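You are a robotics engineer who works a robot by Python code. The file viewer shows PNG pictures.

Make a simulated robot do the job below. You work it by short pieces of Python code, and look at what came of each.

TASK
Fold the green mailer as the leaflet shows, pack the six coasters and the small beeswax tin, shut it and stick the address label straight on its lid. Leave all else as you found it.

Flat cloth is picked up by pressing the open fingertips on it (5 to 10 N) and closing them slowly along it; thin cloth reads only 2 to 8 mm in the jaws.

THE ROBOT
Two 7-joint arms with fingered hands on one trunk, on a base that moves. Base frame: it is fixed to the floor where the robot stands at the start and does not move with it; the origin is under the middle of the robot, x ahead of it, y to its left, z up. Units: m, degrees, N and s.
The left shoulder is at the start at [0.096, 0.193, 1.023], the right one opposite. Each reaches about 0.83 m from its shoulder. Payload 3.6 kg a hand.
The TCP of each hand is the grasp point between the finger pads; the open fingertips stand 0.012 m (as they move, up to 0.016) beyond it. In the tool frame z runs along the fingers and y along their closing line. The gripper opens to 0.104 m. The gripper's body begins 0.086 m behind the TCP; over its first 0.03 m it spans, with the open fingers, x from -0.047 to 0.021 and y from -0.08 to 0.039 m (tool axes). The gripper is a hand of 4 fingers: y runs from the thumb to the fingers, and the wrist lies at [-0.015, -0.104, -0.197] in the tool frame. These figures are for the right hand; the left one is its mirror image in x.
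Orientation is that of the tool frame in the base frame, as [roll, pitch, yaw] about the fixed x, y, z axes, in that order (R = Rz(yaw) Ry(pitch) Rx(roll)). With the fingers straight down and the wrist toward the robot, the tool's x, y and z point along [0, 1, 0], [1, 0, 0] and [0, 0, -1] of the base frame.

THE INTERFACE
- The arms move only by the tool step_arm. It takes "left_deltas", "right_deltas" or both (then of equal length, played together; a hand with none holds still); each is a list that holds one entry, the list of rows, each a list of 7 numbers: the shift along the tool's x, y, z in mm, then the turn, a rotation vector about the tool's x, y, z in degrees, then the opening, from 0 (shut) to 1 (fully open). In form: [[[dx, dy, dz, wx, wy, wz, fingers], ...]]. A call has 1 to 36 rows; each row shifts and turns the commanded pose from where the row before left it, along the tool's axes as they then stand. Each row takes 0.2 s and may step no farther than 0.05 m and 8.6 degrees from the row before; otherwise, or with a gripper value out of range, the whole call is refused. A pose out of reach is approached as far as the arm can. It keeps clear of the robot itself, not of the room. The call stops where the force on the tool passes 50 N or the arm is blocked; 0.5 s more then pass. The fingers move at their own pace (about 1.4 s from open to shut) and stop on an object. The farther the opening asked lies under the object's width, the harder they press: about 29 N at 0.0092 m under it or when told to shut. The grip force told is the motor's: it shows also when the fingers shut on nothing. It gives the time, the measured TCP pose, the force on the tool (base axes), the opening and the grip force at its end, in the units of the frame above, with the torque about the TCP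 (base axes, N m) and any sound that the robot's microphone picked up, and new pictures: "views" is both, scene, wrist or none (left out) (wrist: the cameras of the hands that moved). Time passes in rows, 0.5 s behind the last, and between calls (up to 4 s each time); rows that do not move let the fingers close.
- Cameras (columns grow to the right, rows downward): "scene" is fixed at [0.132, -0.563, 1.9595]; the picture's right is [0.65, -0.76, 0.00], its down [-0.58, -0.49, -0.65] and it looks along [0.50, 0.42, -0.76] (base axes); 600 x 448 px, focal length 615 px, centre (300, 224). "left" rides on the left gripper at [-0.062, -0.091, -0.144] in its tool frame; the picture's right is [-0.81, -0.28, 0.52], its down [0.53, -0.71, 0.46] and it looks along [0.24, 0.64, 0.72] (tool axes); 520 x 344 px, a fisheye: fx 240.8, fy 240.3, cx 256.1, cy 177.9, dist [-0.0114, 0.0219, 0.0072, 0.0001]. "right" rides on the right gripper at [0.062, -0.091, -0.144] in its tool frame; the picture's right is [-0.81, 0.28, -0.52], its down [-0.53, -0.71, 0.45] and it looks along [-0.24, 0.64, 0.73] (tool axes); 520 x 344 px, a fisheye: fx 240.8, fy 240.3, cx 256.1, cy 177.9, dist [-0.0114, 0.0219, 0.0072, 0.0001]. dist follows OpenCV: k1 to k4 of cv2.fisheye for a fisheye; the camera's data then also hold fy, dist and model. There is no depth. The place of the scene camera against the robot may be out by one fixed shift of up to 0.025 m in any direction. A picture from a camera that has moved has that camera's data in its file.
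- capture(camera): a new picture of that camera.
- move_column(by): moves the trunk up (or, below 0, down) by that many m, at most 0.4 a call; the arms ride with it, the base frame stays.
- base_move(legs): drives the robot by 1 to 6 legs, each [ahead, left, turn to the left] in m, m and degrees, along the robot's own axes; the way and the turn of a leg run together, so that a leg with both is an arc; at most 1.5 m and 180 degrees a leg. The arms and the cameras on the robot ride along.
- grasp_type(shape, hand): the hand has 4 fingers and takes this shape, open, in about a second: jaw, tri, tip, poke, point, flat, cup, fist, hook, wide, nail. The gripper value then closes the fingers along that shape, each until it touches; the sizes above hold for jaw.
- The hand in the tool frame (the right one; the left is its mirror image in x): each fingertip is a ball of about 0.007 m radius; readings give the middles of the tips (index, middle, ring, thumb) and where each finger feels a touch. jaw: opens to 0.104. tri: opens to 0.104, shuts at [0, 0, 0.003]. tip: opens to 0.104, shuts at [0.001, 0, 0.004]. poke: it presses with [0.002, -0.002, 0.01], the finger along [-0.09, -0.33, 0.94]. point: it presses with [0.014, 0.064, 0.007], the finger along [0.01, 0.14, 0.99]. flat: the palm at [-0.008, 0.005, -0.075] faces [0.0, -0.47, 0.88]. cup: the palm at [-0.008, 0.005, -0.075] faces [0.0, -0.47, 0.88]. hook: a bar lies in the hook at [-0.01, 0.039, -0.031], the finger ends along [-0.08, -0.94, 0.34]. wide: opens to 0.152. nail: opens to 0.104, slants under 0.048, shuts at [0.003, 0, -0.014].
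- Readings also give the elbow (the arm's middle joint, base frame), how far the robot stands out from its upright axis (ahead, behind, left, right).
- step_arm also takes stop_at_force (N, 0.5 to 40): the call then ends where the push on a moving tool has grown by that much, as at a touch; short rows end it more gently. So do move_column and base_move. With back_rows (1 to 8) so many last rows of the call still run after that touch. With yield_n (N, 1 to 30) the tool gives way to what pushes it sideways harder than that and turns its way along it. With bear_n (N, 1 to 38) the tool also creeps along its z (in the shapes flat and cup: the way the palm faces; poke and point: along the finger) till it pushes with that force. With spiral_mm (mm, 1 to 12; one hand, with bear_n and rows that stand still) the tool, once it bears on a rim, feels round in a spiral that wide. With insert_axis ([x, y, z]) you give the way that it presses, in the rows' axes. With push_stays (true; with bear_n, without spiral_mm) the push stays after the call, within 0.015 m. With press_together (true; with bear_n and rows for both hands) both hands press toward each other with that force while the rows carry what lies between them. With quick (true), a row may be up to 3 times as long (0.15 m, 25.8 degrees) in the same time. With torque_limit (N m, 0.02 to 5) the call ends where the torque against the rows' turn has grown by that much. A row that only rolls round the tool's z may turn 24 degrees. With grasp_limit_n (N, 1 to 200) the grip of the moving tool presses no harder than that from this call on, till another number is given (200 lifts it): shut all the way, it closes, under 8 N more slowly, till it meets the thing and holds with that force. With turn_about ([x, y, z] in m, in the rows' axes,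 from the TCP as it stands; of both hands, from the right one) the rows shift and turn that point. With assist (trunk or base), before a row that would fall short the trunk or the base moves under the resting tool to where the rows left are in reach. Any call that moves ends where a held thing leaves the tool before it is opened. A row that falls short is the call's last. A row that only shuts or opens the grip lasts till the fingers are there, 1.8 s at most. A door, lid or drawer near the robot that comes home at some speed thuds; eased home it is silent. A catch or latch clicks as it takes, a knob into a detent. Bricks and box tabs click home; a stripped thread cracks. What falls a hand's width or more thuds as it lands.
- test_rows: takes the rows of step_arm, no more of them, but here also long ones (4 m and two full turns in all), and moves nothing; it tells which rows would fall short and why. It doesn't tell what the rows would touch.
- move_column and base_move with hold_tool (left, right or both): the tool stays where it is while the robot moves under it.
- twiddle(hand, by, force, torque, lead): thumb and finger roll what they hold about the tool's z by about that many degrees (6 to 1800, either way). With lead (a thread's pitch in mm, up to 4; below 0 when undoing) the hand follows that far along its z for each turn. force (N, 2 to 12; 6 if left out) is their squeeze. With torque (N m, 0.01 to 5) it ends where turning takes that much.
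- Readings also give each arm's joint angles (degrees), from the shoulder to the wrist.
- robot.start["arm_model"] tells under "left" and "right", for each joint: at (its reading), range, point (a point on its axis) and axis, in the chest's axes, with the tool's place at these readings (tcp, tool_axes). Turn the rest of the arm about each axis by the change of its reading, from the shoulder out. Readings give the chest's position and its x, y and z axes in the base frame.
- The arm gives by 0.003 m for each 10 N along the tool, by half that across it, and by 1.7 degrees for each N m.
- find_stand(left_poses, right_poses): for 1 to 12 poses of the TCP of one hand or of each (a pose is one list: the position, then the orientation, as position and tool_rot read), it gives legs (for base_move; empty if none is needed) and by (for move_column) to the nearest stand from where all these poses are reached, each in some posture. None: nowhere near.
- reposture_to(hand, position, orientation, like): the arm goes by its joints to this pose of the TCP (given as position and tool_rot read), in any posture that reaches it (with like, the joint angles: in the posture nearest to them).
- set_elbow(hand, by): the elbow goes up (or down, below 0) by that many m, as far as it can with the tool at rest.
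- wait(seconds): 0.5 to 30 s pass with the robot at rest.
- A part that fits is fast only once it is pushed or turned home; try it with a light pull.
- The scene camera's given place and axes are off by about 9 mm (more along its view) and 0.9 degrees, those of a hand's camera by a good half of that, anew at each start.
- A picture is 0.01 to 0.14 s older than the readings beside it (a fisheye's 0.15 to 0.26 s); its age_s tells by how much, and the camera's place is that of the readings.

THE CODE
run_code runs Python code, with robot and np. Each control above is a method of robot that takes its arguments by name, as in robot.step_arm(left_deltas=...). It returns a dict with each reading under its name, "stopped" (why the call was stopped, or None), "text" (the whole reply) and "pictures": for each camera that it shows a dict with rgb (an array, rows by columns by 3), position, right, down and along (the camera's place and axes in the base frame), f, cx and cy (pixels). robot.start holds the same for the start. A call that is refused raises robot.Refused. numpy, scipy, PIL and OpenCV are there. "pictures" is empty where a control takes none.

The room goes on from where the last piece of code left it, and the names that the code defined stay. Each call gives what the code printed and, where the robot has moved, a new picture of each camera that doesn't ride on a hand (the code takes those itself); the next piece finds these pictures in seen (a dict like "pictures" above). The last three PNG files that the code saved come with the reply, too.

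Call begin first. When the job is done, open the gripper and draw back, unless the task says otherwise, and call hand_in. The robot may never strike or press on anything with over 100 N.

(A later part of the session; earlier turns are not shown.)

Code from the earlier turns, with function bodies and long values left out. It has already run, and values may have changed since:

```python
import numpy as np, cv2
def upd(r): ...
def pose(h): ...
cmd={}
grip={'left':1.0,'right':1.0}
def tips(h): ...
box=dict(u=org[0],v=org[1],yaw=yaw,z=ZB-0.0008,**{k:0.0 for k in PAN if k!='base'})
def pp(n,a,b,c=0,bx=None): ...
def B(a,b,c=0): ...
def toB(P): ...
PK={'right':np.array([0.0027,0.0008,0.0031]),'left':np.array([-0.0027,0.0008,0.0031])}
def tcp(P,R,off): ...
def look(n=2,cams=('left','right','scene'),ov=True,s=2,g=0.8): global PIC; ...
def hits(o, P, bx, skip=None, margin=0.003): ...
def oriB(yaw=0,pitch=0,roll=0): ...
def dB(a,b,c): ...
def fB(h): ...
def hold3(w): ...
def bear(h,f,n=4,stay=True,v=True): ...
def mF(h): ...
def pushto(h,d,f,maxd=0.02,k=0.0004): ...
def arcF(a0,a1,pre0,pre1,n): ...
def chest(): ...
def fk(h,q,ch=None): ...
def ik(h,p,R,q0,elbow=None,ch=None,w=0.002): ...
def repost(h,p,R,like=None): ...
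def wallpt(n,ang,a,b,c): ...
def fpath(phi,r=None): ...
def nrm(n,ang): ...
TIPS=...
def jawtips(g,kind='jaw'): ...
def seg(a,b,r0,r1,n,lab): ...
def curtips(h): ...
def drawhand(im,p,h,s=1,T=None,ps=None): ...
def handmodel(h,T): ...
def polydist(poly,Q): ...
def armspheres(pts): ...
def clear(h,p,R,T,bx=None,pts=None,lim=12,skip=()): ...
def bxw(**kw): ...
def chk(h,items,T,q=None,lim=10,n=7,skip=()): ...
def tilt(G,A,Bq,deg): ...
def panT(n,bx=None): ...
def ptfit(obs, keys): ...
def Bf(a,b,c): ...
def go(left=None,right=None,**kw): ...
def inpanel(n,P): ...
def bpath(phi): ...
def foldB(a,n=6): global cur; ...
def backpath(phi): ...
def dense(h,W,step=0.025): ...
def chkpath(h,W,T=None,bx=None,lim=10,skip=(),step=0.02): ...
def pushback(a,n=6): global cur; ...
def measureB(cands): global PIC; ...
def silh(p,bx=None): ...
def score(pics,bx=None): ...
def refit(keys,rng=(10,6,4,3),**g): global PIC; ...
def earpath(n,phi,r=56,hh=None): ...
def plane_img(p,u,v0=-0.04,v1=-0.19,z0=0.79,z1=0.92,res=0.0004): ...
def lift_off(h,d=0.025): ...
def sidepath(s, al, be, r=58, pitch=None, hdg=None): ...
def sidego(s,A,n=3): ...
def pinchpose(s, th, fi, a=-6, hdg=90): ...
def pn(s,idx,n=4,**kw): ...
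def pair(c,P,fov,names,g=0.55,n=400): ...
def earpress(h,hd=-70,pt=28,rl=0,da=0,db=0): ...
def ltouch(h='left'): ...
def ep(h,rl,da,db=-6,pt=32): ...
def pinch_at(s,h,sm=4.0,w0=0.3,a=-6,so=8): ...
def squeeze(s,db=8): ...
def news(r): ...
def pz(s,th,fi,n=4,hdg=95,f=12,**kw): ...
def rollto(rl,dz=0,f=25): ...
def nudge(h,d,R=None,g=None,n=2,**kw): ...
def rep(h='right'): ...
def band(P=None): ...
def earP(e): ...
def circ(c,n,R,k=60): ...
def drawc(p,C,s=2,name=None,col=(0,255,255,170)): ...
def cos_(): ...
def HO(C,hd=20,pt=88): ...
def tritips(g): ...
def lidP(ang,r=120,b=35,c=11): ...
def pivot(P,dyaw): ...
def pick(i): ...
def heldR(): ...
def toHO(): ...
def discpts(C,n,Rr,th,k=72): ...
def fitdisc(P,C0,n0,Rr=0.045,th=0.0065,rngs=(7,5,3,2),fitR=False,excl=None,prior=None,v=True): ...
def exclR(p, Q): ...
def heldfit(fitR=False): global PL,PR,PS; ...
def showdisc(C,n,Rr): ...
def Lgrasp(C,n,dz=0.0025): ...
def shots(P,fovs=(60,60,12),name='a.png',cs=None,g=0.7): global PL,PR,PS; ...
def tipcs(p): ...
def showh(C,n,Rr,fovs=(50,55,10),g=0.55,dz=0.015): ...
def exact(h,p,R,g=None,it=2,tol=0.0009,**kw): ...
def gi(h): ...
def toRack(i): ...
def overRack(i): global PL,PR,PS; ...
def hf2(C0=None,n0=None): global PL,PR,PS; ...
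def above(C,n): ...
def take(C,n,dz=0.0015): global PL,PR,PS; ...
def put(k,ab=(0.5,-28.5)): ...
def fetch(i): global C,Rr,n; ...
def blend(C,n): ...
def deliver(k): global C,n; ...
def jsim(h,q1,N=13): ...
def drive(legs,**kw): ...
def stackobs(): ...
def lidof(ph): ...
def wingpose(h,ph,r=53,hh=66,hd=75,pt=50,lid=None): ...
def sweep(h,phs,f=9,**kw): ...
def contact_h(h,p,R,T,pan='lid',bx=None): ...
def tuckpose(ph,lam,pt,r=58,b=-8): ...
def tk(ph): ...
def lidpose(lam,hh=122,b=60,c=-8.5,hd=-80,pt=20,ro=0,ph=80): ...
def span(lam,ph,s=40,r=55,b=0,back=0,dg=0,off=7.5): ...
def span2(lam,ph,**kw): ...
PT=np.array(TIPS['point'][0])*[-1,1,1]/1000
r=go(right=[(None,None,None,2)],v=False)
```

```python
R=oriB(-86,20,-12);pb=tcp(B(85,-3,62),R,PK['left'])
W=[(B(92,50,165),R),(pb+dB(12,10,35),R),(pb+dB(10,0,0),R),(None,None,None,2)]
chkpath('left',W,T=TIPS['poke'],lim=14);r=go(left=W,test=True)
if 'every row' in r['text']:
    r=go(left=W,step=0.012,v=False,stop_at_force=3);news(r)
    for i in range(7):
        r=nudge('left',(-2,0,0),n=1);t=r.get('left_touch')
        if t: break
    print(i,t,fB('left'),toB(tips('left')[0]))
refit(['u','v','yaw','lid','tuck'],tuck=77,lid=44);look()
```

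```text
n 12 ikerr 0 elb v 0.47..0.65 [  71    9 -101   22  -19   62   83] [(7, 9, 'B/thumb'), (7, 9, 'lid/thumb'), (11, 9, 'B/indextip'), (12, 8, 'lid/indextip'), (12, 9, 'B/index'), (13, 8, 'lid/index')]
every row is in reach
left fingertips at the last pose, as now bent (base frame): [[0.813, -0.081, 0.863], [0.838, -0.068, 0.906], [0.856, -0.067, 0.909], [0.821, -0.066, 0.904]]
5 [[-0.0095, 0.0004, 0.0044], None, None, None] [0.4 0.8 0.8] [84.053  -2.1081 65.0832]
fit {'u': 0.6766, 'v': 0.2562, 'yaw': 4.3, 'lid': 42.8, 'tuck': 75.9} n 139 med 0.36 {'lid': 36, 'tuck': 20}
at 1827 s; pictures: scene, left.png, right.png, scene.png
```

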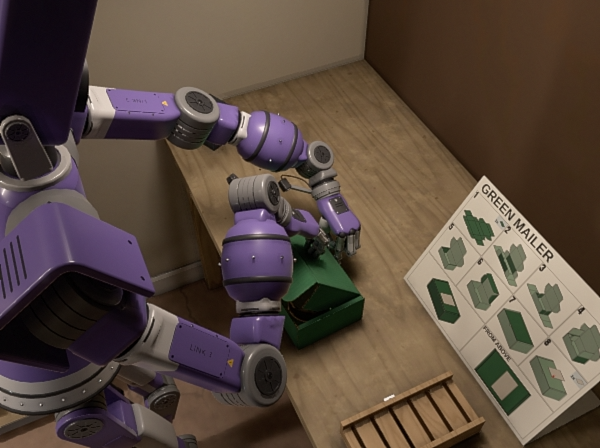

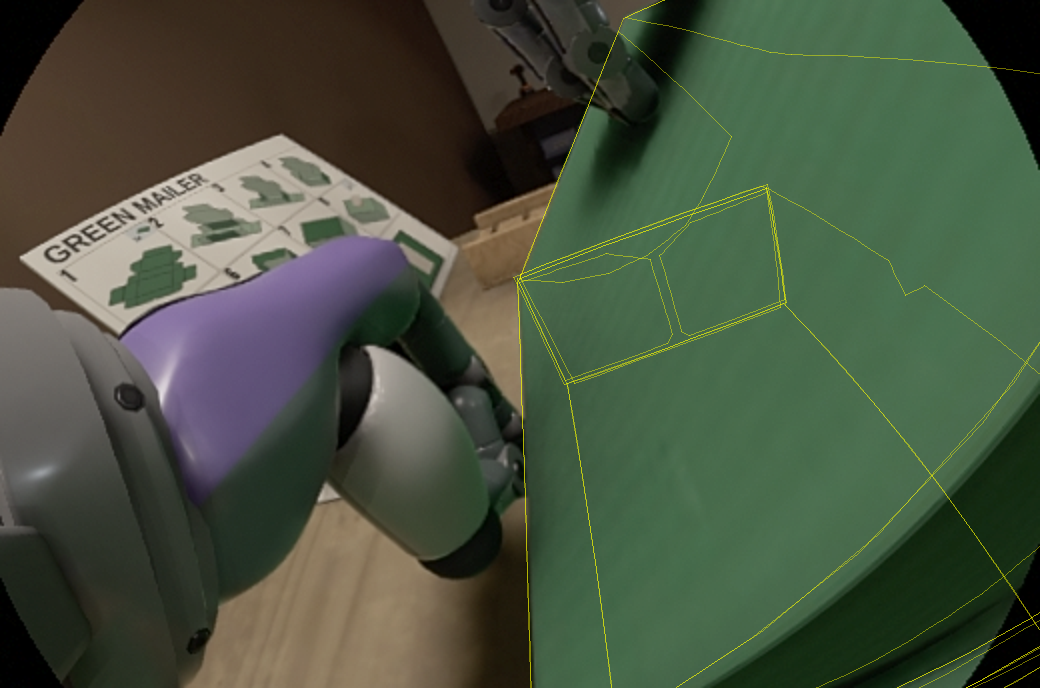

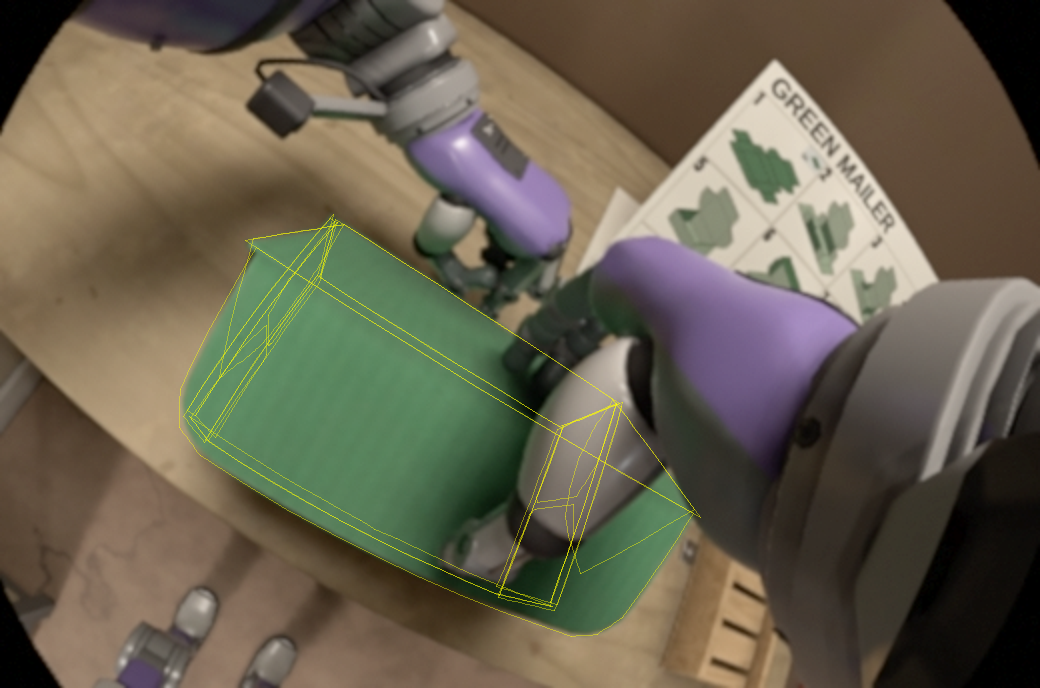

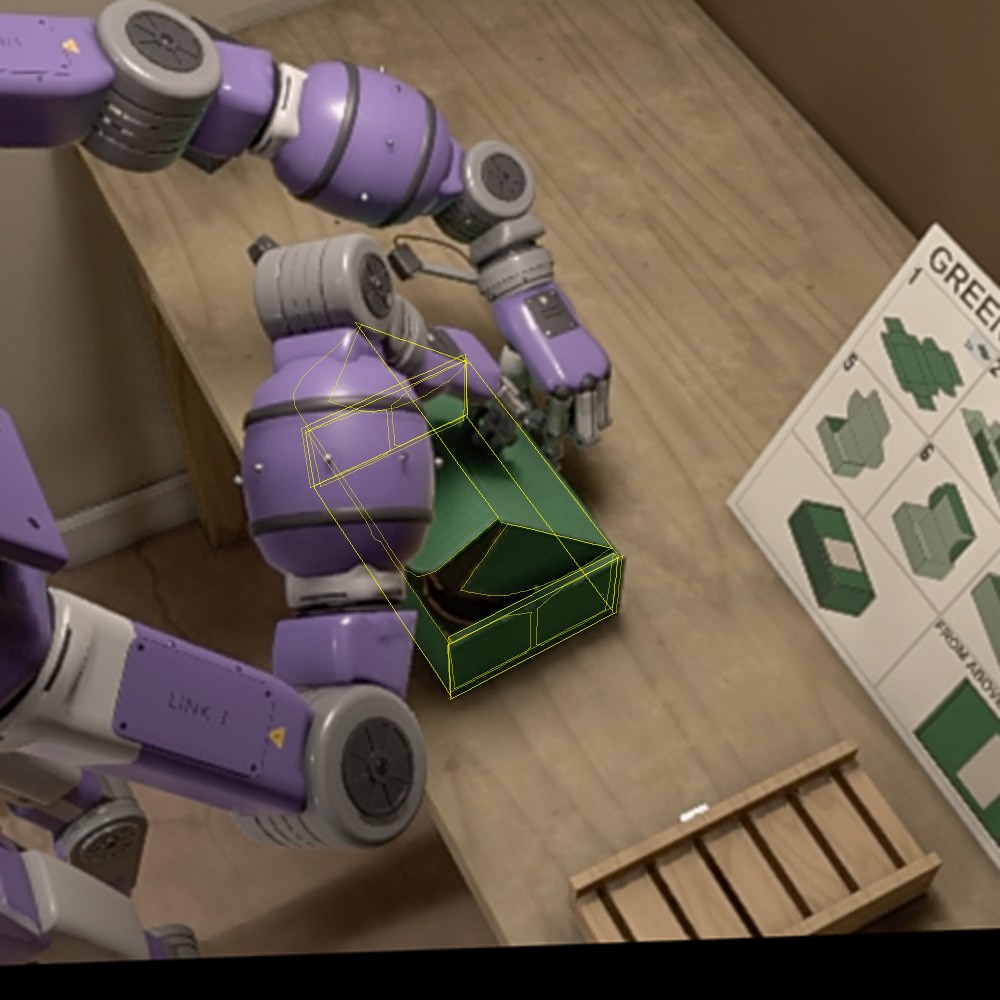

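```python
def span2(lam,ph,**kw): return span(lam,ph,b=-5,**kw)
def spanstep(lam,ph,dg=0,f=12,**kw):
    p,R,g,bx=span2(lam,ph,dg=dg,**kw)
    if abs(g-grip['right'])<0.031: g=grip['right']
    r=go(right=[(p,R,g,1),(None,None,None,3)],step=0.03,ang=8.4,v=False);news(r)
    print((lam,ph),'g %.2f'%g,'left',fB('left').round(1),end=' ');gi('right')
for l,ph in ((44,72),(45,82),(46,92),(48,101),(50,109)): spanstep(l,ph)
refit(['u','v','yaw','lid','tuck'],tuck=105,lid=50);look()
```

```text
(44, 72) g 0.68 left [-0.8  0.  -0.3] right w 73.4 gf 0.1 F [1.2 0.6 0.6] [[5.8, 42.1, 3.9], [-12.3, 42.9, 3.7], [0.0, -43.4, 2.6]] [[0.006, 0.0392, 0.009], [-0.0123, 0.0397, 0.0072], None, None]
(45, 82) g 0.65 left [ 0.4  0.5 -0.2] right w 60.7 gf 1.9 F [0.2 0.7 1.3] [[5.9, 38.0, 3.8], [-10.7, 37.8, 3.8], [0.2, -35.6, 2.6]] [[0.0057, 0.0338, 0.0093], [-0.011, 0.0338, 0.0069], [-0.0269, 0.0299, 0.0038], [-0.001, -0.0317, 0.0073]]
(46, 92) g 0.60 left [-0.7 -0.1 -0.4] right w 61.8 gf 0.1 F [-1.9 -1.1  0.8] [[6.2, 36.6, 4.0], [-10.7, 37.8, 3.8], [-1.2, -38.1, 3.3]] [None, None, None, [-0.0001, -0.034, 0.008]]
(48, 101) g 0.56 left [ 1.1 -0.1 -0.7] right w 58.9 gf 0.1 F [-1.5  0.5  2. ] [[5.5, 36.2, 3.3], [-11.3, 37.4, 4.4], [-0.6, -38.9, 3.6]] [None, None, None, [-0.0002, -0.0347, 0.0075]]
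(50, 109) g 0.51 left [ 1.8  0.7 -0.4] right w 54.2 gf 0.0 F [-2.2 -0.4  2.2] [[5.6, 33.9, 4.3], [-11.7, 34.1, 3.4], [0.5, -36.0, 2.4]] [None, None, None, [-0.0004, -0.0323, 0.0065]]
fit {'u': 0.6766, 'v': 0.2572, 'yaw': 4.2, 'lid': 53.2, 'tuck': 104.7} n 211 med 0.52 {'lid': 42, 'tuck': 31}
at 1835 s; pictures: scene, left.png, right.png, scene.png
```

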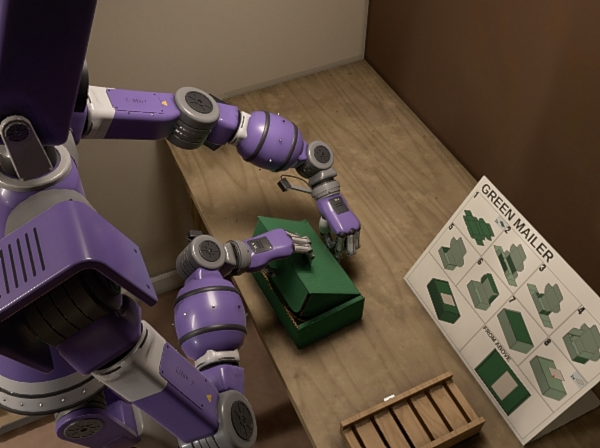

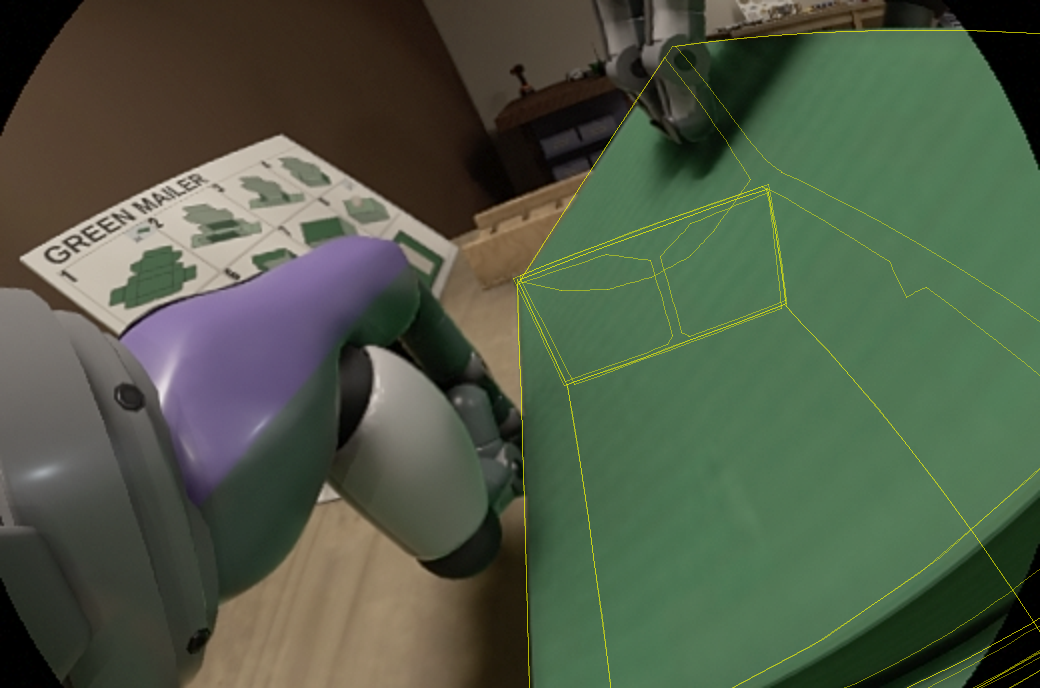

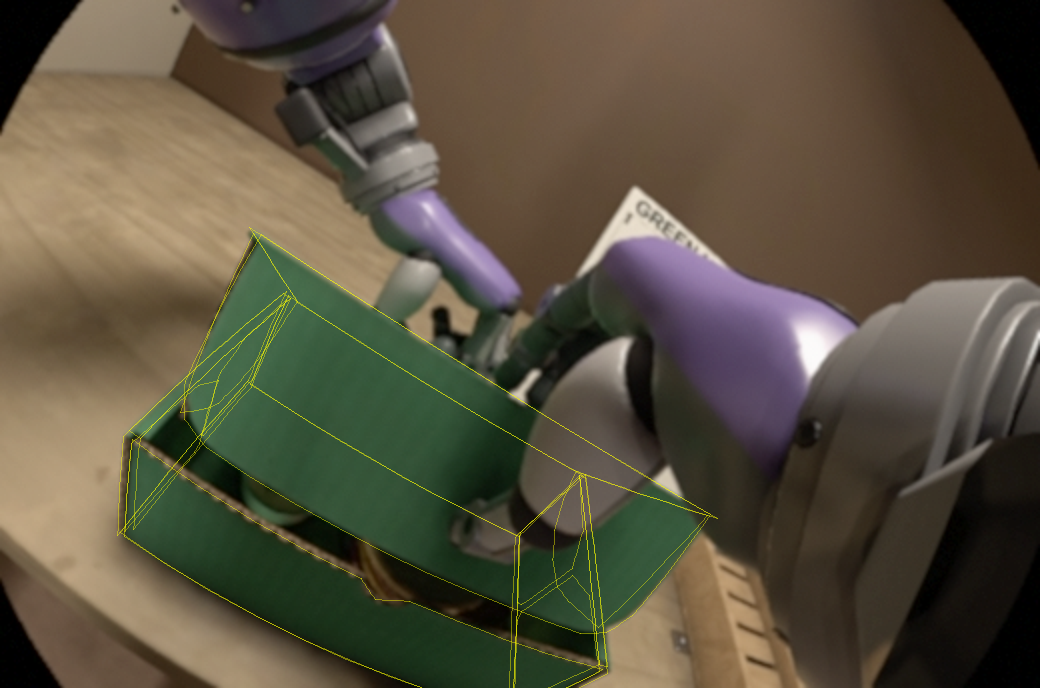

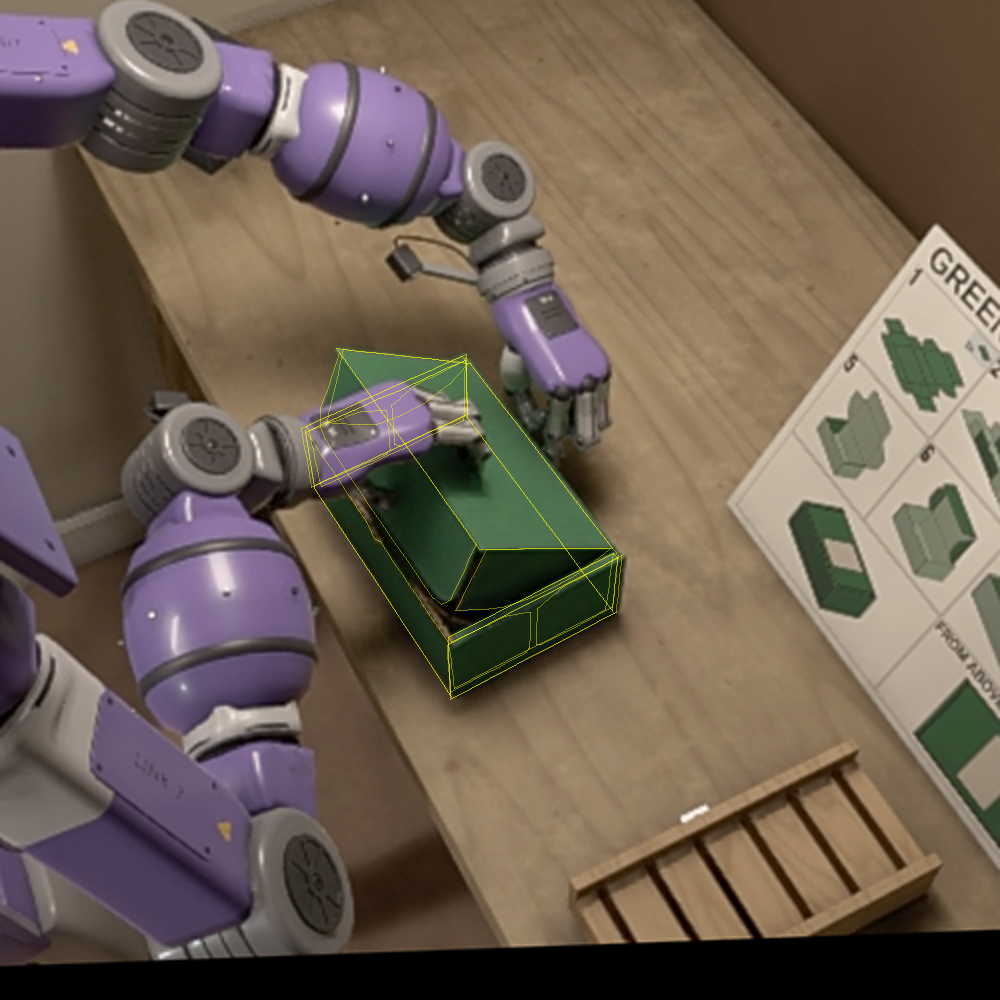

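```python
for l,ph in ((51,112),(54,112)): spanstep(l,ph)
refit(['u','v','yaw','lid','tuck'],tuck=108,lid=57);print(toB(pp('tuck',383,0,-1.5)))
ims=pair('right',B(-75,40,85),50,['F','tuck']);ims.save('a.png')
pair('scene',B(-70,-90,85),8,['F','tuck','sR']).save('b.png')
```

```text
(51, 112) g 0.51 left [ 1.3 -0.3 -0.3] right w 53.3 gf 0.1 F [-2.  -0.6  2.2] [[5.6, 33.9, 4.3], [-11.7, 34.1, 3.4], [-1.3, -34.6, 3.1]] [None, None, None, [-0.0009, -0.0299, 0.0068]]
(54, 112) g 0.51 left [ 1.1 -0.1 -0.7] right w 53.9 gf 0.0 F [-3.2 -0.9  1.1] [[5.6, 33.9, 4.3], [-11.7, 34.1, 3.4], [-0.6, -35.0, 2.8]] [None, None, None, [0.0, -0.0294, 0.0073]]
fit {'u': 0.6769, 'v': 0.2594, 'yaw': 4.5, 'lid': 56.8, 'tuck': 108.1} n 210 med 0.4 {'lid': 41, 'tuck': 31}
[-69.8      0.      88.8024]
at 1838 s; pictures: scene, a.png, b.png
```

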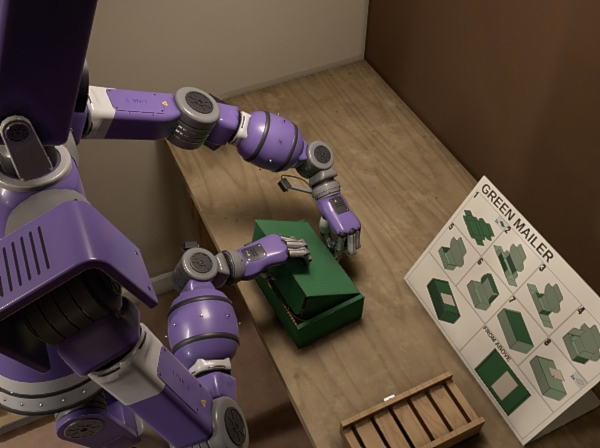

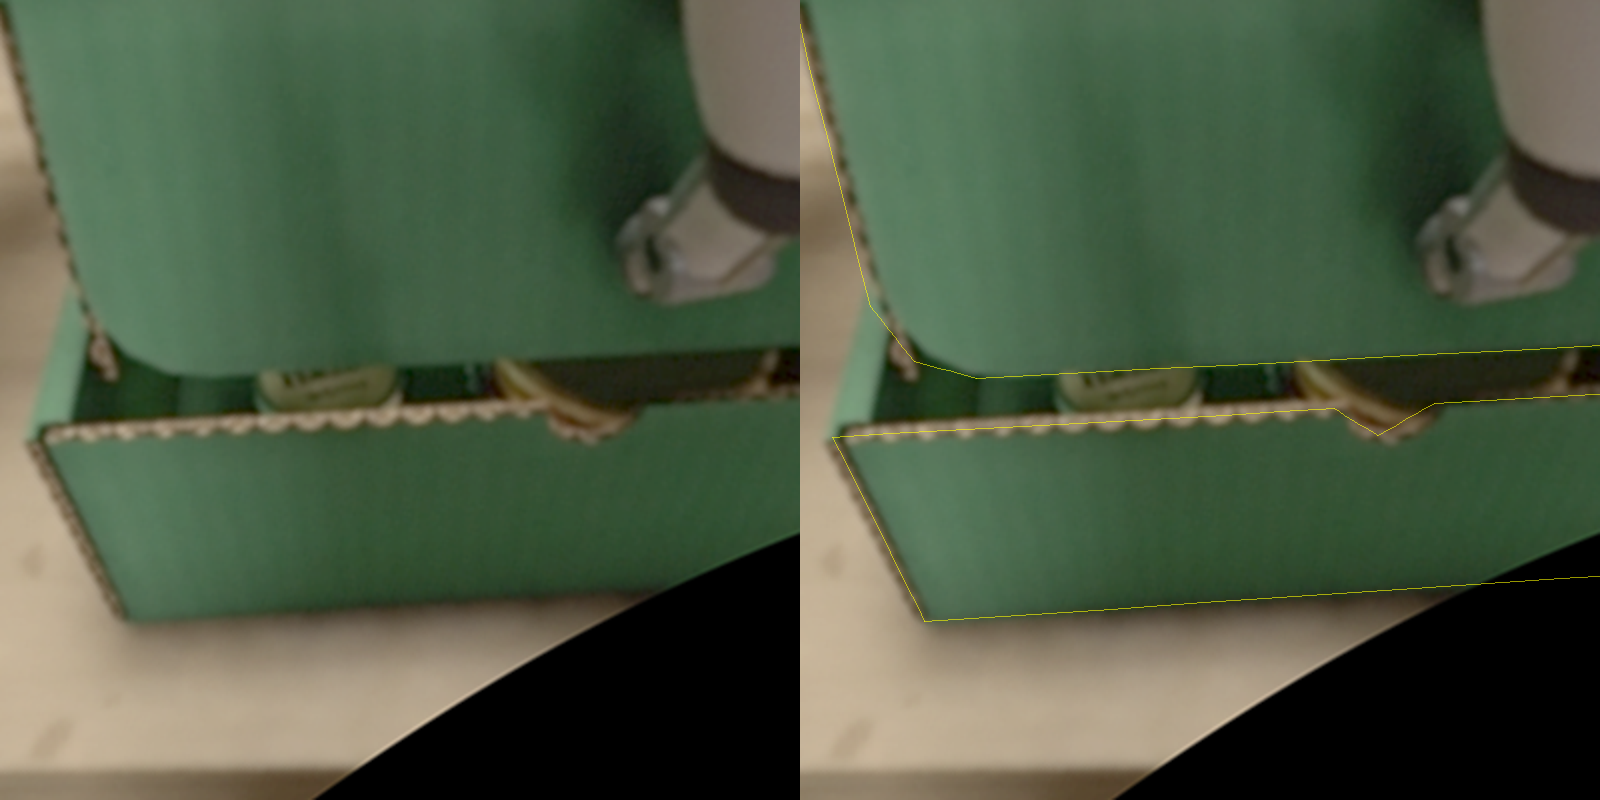

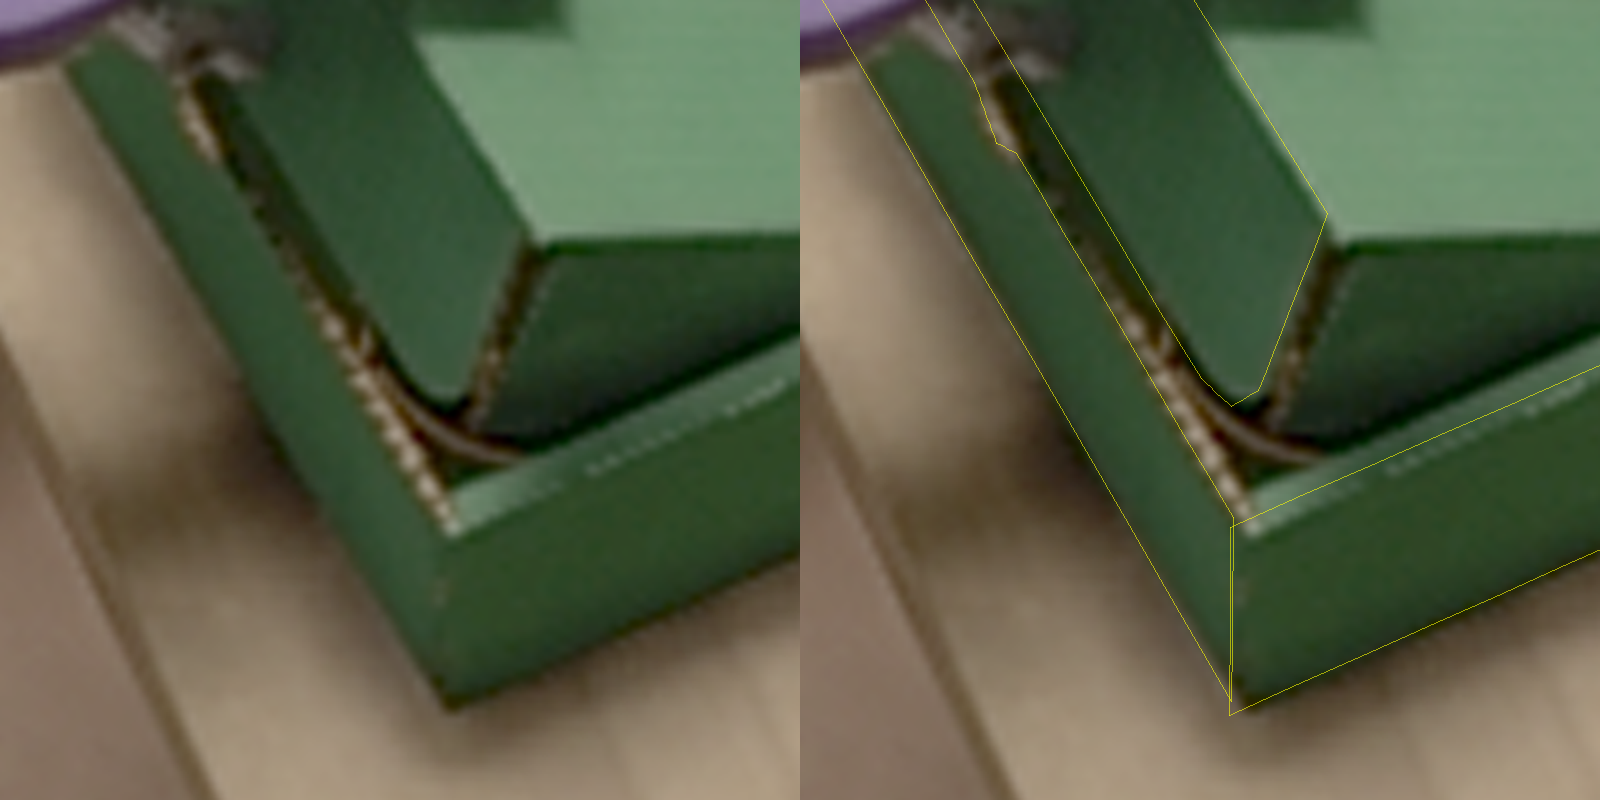

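```python
for l,ph in ((57,112),(60,112),(63,112)): spanstep(l,ph)
refit(['u','v','yaw','lid','tuck'],tuck=108,lid=66);print(toB(pp('tuck',383,0,-1.5)),toB(tips('right')))
ims=pair('right',B(-75,40,85),55,['F','tuck']);ims.save('a.png')
```

```text
(57, 112) g 0.51 left [ 2.2  0.3 -0.4] right w 53.3 gf 0.0 F [-0.8 -1.   0.8] [[5.6, 33.9, 4.3], [-11.7, 34.1, 3.4], [-1.1, -34.9, 3.0]] [None, None, None, [0.0, -0.0305, 0.0068]]
(60, 112) g 0.51 left [ 0.7  0.9 -0.1] right w 53.3 gf 0.0 F [-1.3 -1.3  2.1] [[5.6, 33.9, 4.3], [-11.7, 34.1, 3.4], [-0.3, -34.9, 2.7]] [None, None, None, [0.0002, -0.0303, 0.0073]]
(63, 112) g 0.51 left [ 0.6 -0.2  0.6] right w 53.8 gf 0.1 F [-1.7 -0.6  1.8] [[5.6, 33.9, 4.3], [-11.7, 34.1, 3.4], [2.1, -35.4, 2.7]] [None, None, None, [0.0015, -0.0297, 0.0081]]
fit {'u': 0.6767, 'v': 0.2598, 'yaw': 4.7, 'lid': 63.9, 'tuck': 110.1} n 190 med 0.4 {'lid': 42, 'tuck': 17}
[-66.9278  -0.      70.4457] [[-18.1158   1.0075 137.5149]
 [-18.5851 -16.294  138.2755]
 [-21.3338 -31.8964 141.1756]
 [-72.4075  -4.4864  94.5409]]
at 1842 s; pictures: scene, a.png
```

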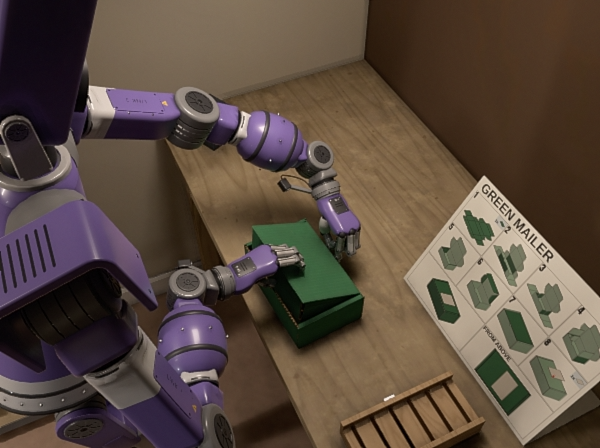

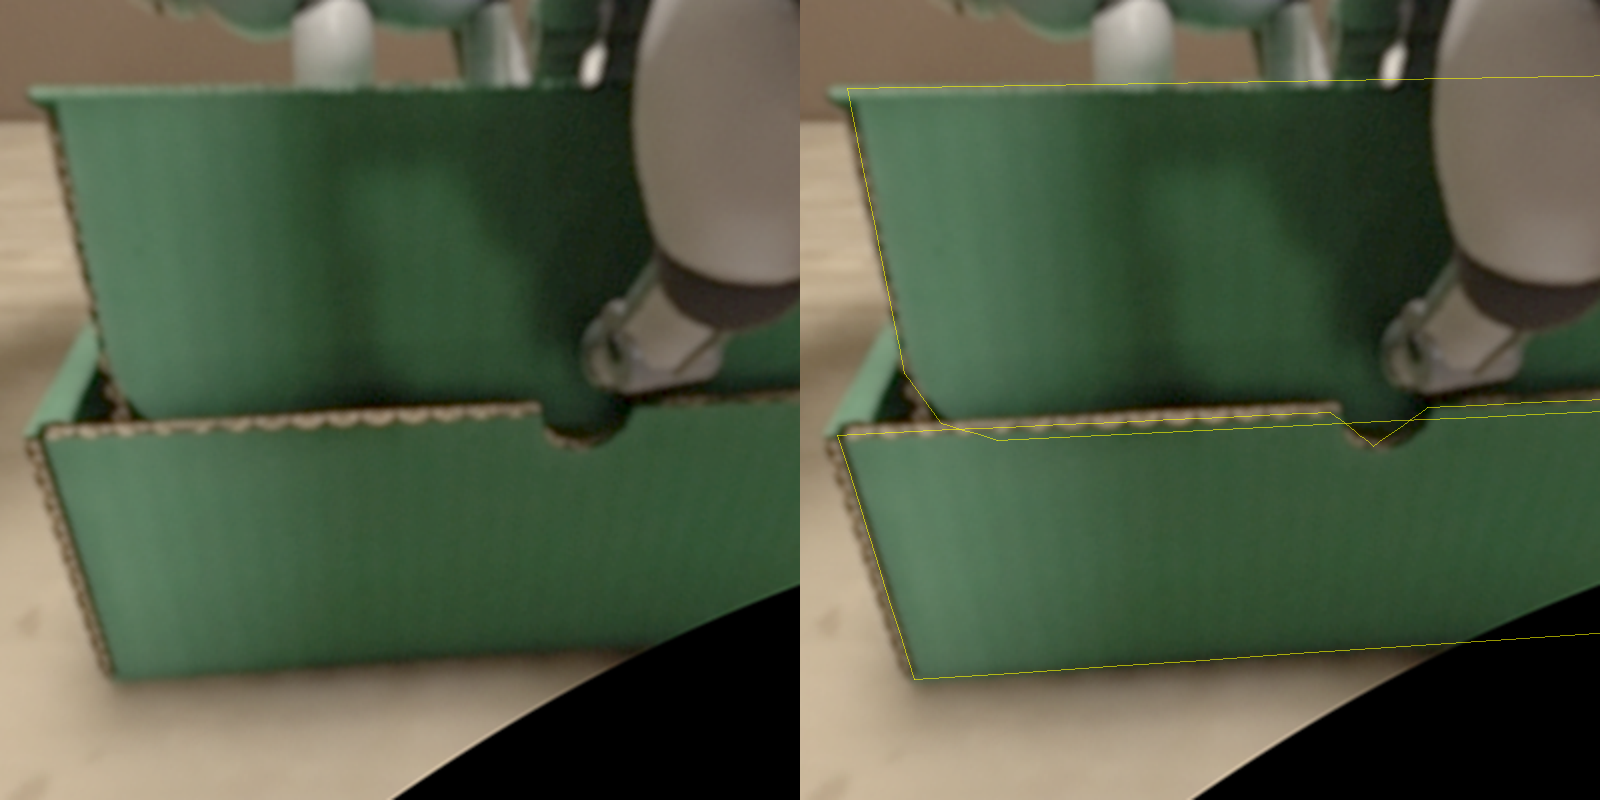

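```python
def fing(lam,pt,s=38,b=8,off=6.5):
    bx=bxw(lid=lam,tuck=min(106,90+(90-lam)*0.7));R=oriB(0,pt)
    F=pp('lid',306-s,b,-off,bx);return F-R@np.array([0,0.034,0.0038]),R,bx
chk('right',[(x,*fing(*x,b=-5)) for x in ((66,30),(69,20),(75,15),(90,15))],jawtips(0.51),lim=10)
W=[fing(*x,b=-5)[:2] for x in ((65.5,34),(66.5,27),(68,20),(71,16),(74,15),(77,15),(80,15))]+[(None,None,None,3)]
r=go(right=W,step=0.004,ang=4,v=False,stop_at_force=9);news(r);gi('right');print(fB('left'))
refit(['u','v','yaw','lid','tuck'],tuck=98,lid=79);look()
```

```text
(66, 30) ikerr 0 [ 26  28 -75 120 -41 -78  77] elb [ 0.37 -0.06  1.03] lid/indextip:-2 lid/middletip:-2 lid/ringtip:1 lid/index:4 lid/middle:5 lid/ring:7 tuck/thumbtip:8
(69, 20) ikerr 0 [ 29  27 -72 123 -27 -83  71] elb [ 0.38 -0.06  1.03] lid/indextip:-2 lid/middletip:-2 lid/ringtip:1 lid/index:6 lid/middle:6 lid/ring:9
(75, 15) ikerr 0 [ 29  26 -70 123 -20 -85  69] elb [ 0.39 -0.05  1.04] lid/indextip:-2 lid/middletip:-2 lid/ringtip:2 lid/index:6 lid/middle:6 lid/ring:10
(90, 15) ikerr 0 [ 27  26 -72 119 -23 -81  72] elb [ 0.38 -0.06  1.03] lid/indextip:-2 lid/middletip:-2 lid/ringtip:2 lid/index:6 lid/middle:6 lid/ring:10
right w 52.8 gf 0.2 F [ 1.1 -0.7  1.5] [[5.6, 33.9, 4.3], [-11.7, 34.1, 3.4], [-1.2, -35.8, 3.0]] [None, [-0.0114, 0.0337, 0.0121], None, None]
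[-0.4  0.1 -0.2]
fit {'u': 0.6748, 'v': 0.2598, 'yaw': 4.9, 'lid': 80.9, 'tuck': 89.7} n 236 med 0.51 {'lid': 51, 'tuck': 17}
at 1847 s; pictures: scene, left.png, right.png, scene.png
```

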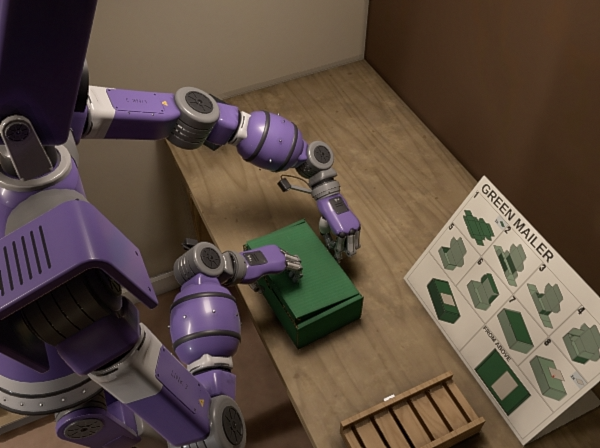

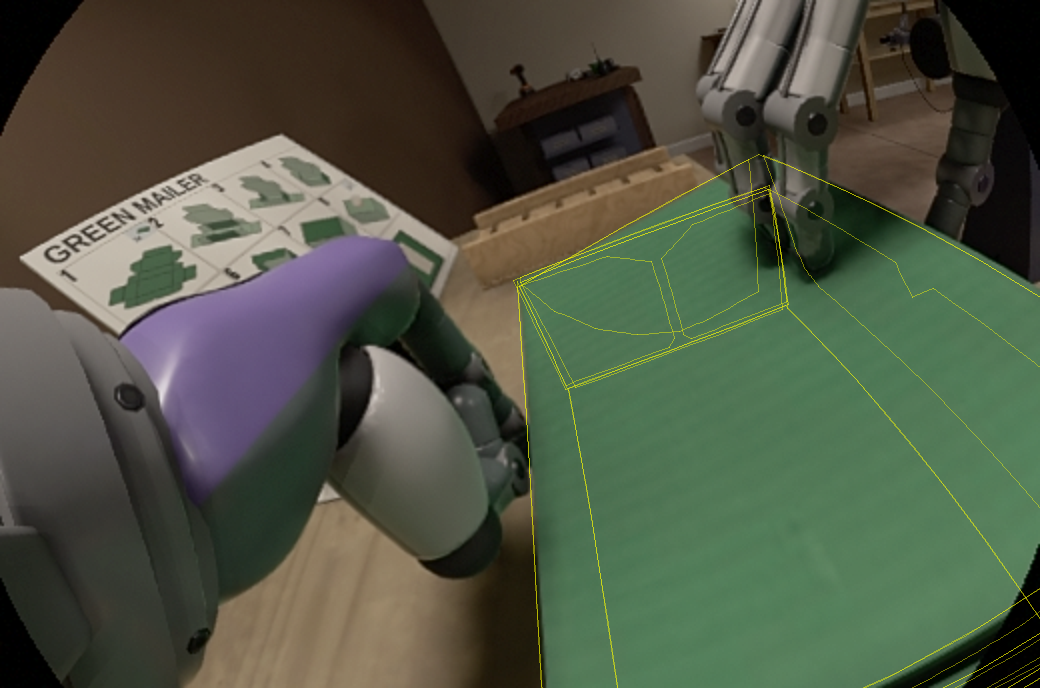

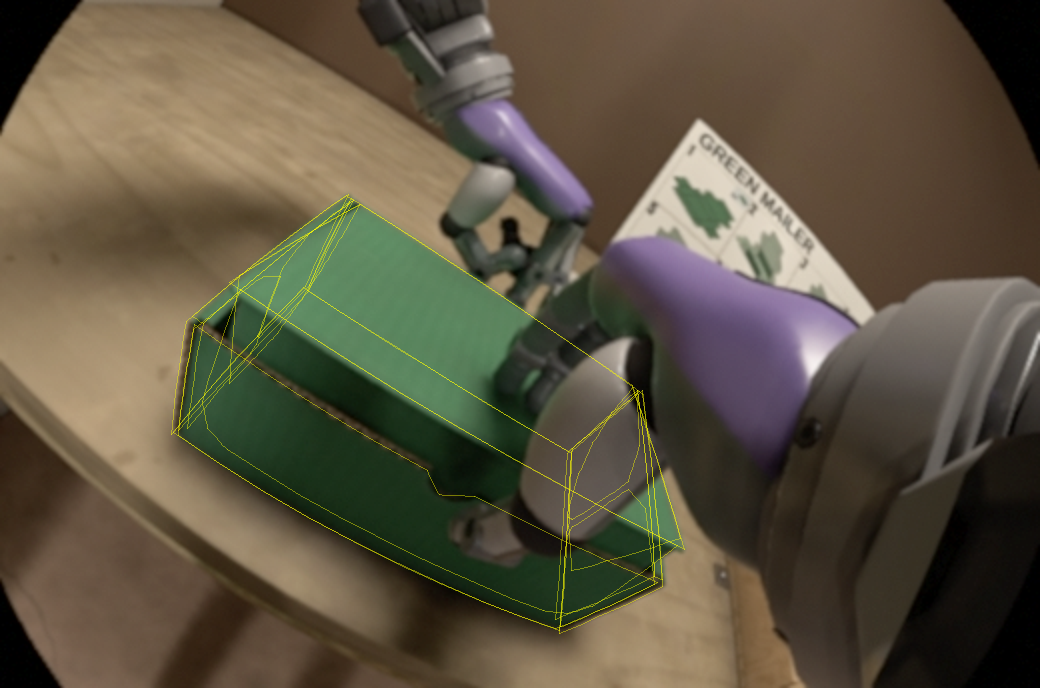

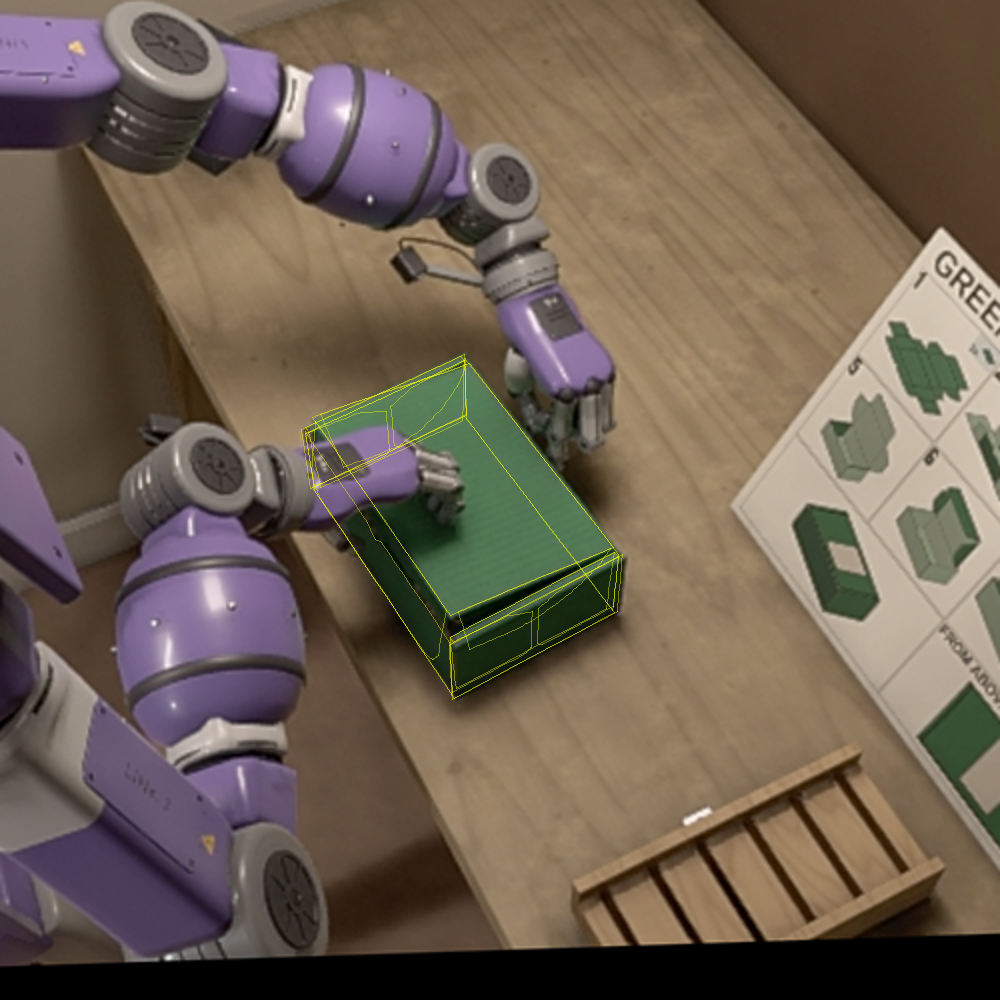

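```python
for l in (83,85.5,87.5,89,90.5,92,93.5):
    r=go(right=[fing(l,15,b=-5)[:2],(None,None,None,3)],step=0.002,v=False,stop_at_force=8);news(r)
    F=mF('right') if 'right_mean force' in r else fB('right')
    print(l,F.round(1),toB(tips('right')[1]).round(1))
    if r['stopped'] or F[2]>9: break
refit(['u','v','yaw','lid'],tuck=90,lid=90);look()
```

```text
83 [0.8 0.1 1.6] [-33.5 -16.7 101.5]
85.5 [ 0.5 -0.7  2.2] [-36.5 -14.8  96.6]
87.5 [-0.   0.1  1.6] [-35.8 -16.1  94.4]
89 [-0.5  0.6  1.6] [-34.4 -14.8  89.5]
90.5 [ 0.  -0.5  1.7] [-33.6 -17.5  87.4]
92 [-0.7 -2.2  8.1] [-33.8 -17.5  87.4]
93.5 [-1.2 -2.9 11.9] [-34.3 -17.6  87.7]
fit {'u': 0.6754, 'v': 0.2598, 'yaw': 5.0, 'lid': 91.6} n 195 med 0.41 {'lid': 27}
at 1857 s; pictures: scene, left.png, right.png, scene.png
```

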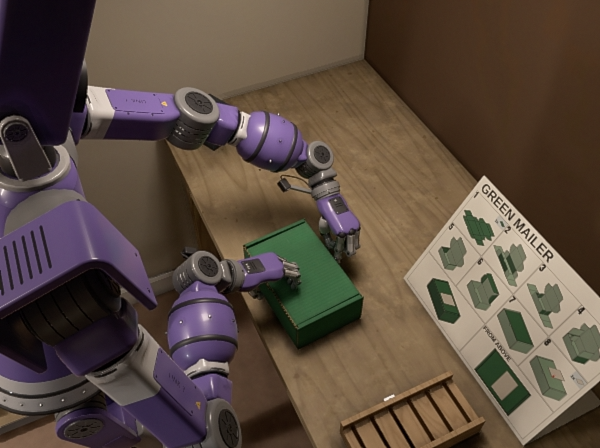

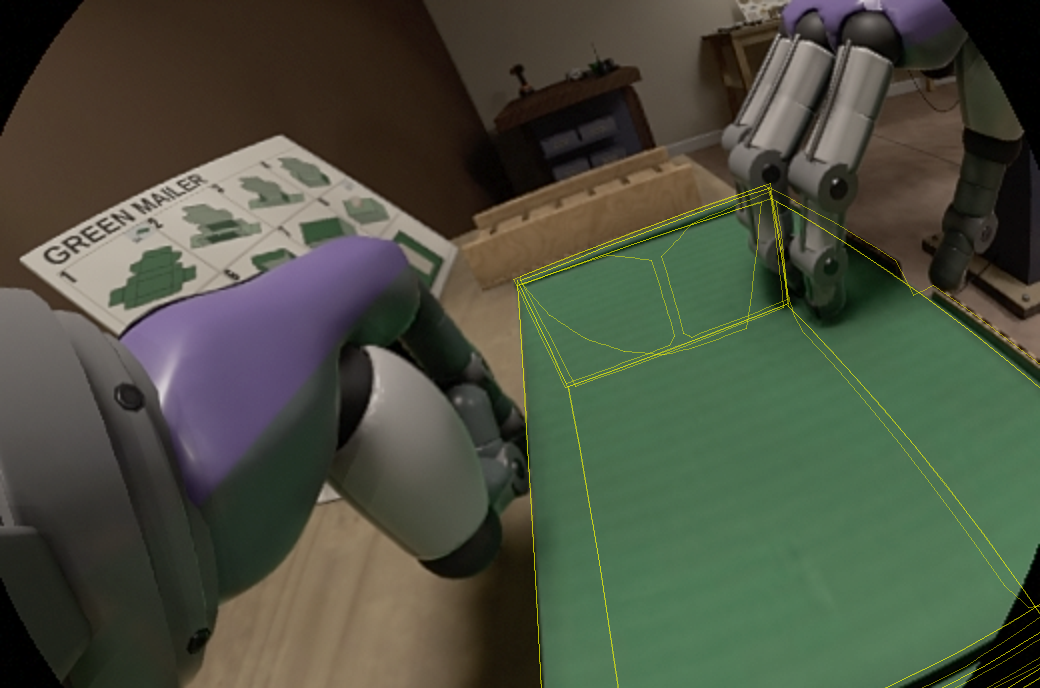

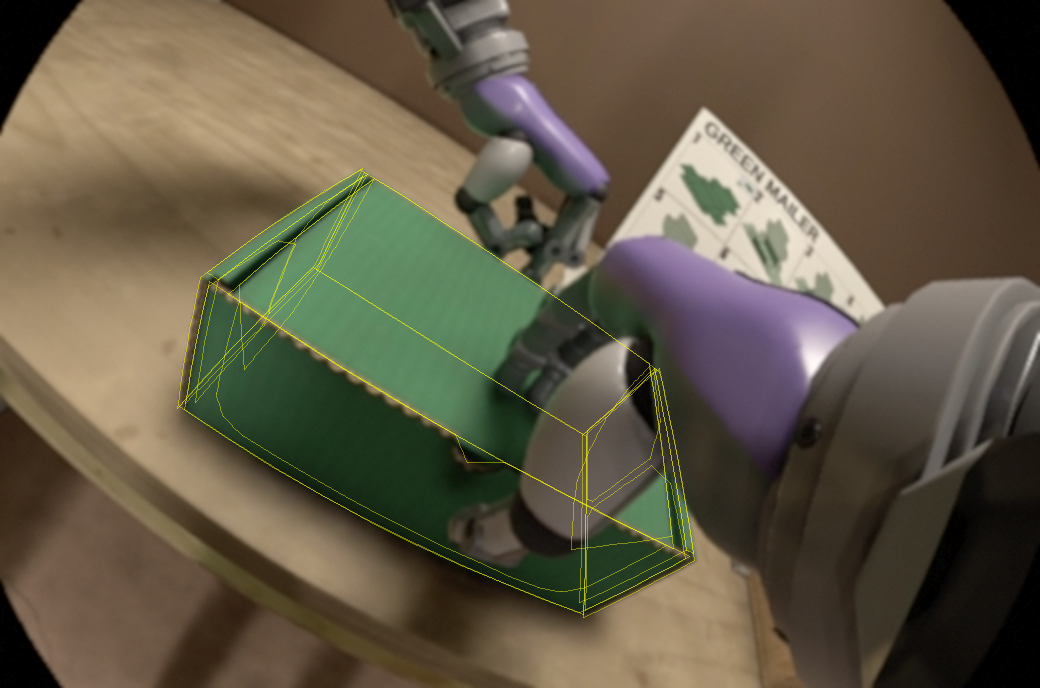

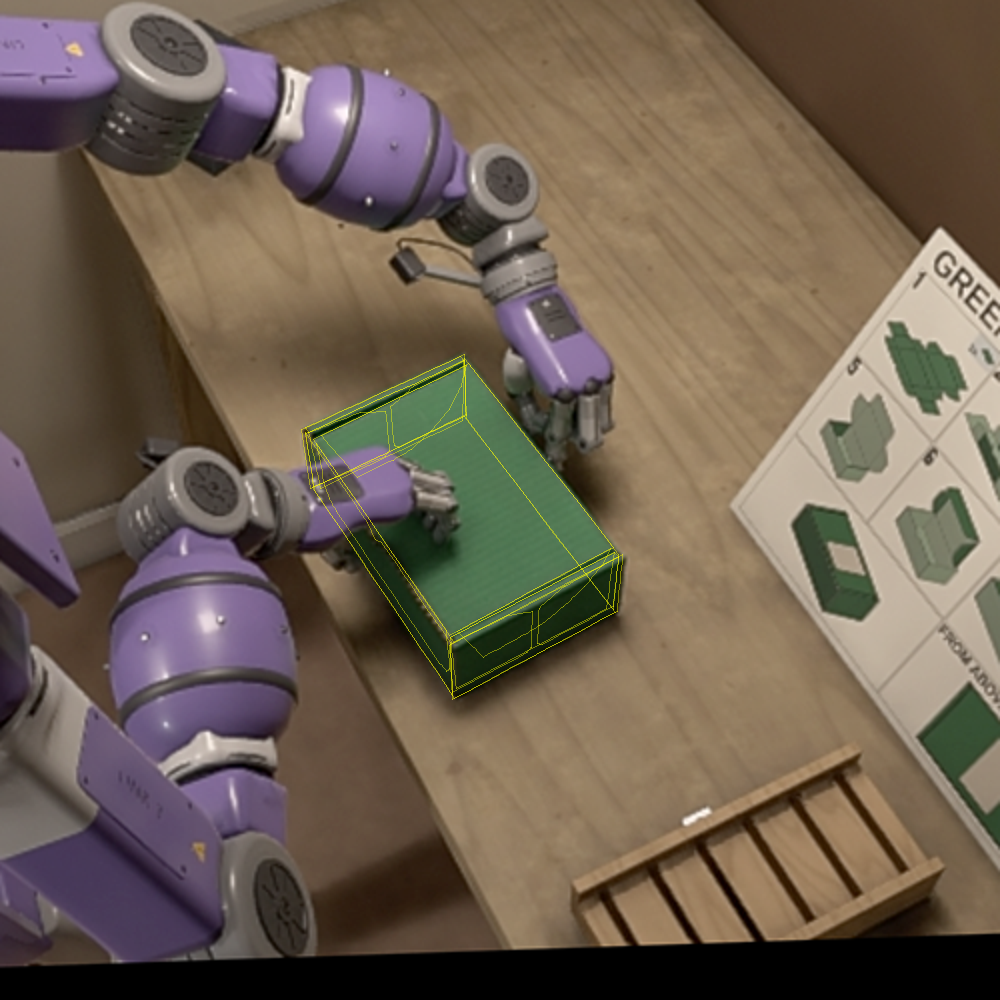

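```python
r=go(right=[fing(92,15,b=-5)[:2],(None,None,None,2)],v=False)
r=upd(robot.wait(seconds=8));print(r.get('heard'))
for l in (89,87,85,82):
    r=go(right=[fing(l,15,b=-5)[:2],(None,None,None,3)],step=0.002,v=False);news(r);print(l,mF('right').round(1),r.get('right_touch'))
r=go(right=[(cmd['right'][0]+[0,0,0.025],None),(None,None,None,3)],step=0.006,v=False)
refit(['u','v','yaw','lid'],tuck=90,lid=89);upd(robot.wait(seconds=5));refit(['lid']);look(ov=False)
```

```text
None
89 [0.2 0.3 0. ] None
87 [ 0.4  0.3 -0.2] None
85 [-0.1  0.1  0.2] None
82 [ 0.2 -0.2 -0.2] None
fit {'u': 0.6752, 'v': 0.2598, 'yaw': 5.0, 'lid': 89.6} n 218 med 0.44 {'lid': 34}
fit {'lid': 89.6} n 217 med 0.45 {'lid': 30}
at 1880 s; pictures: scene, left.png, right.png, scene.png
```

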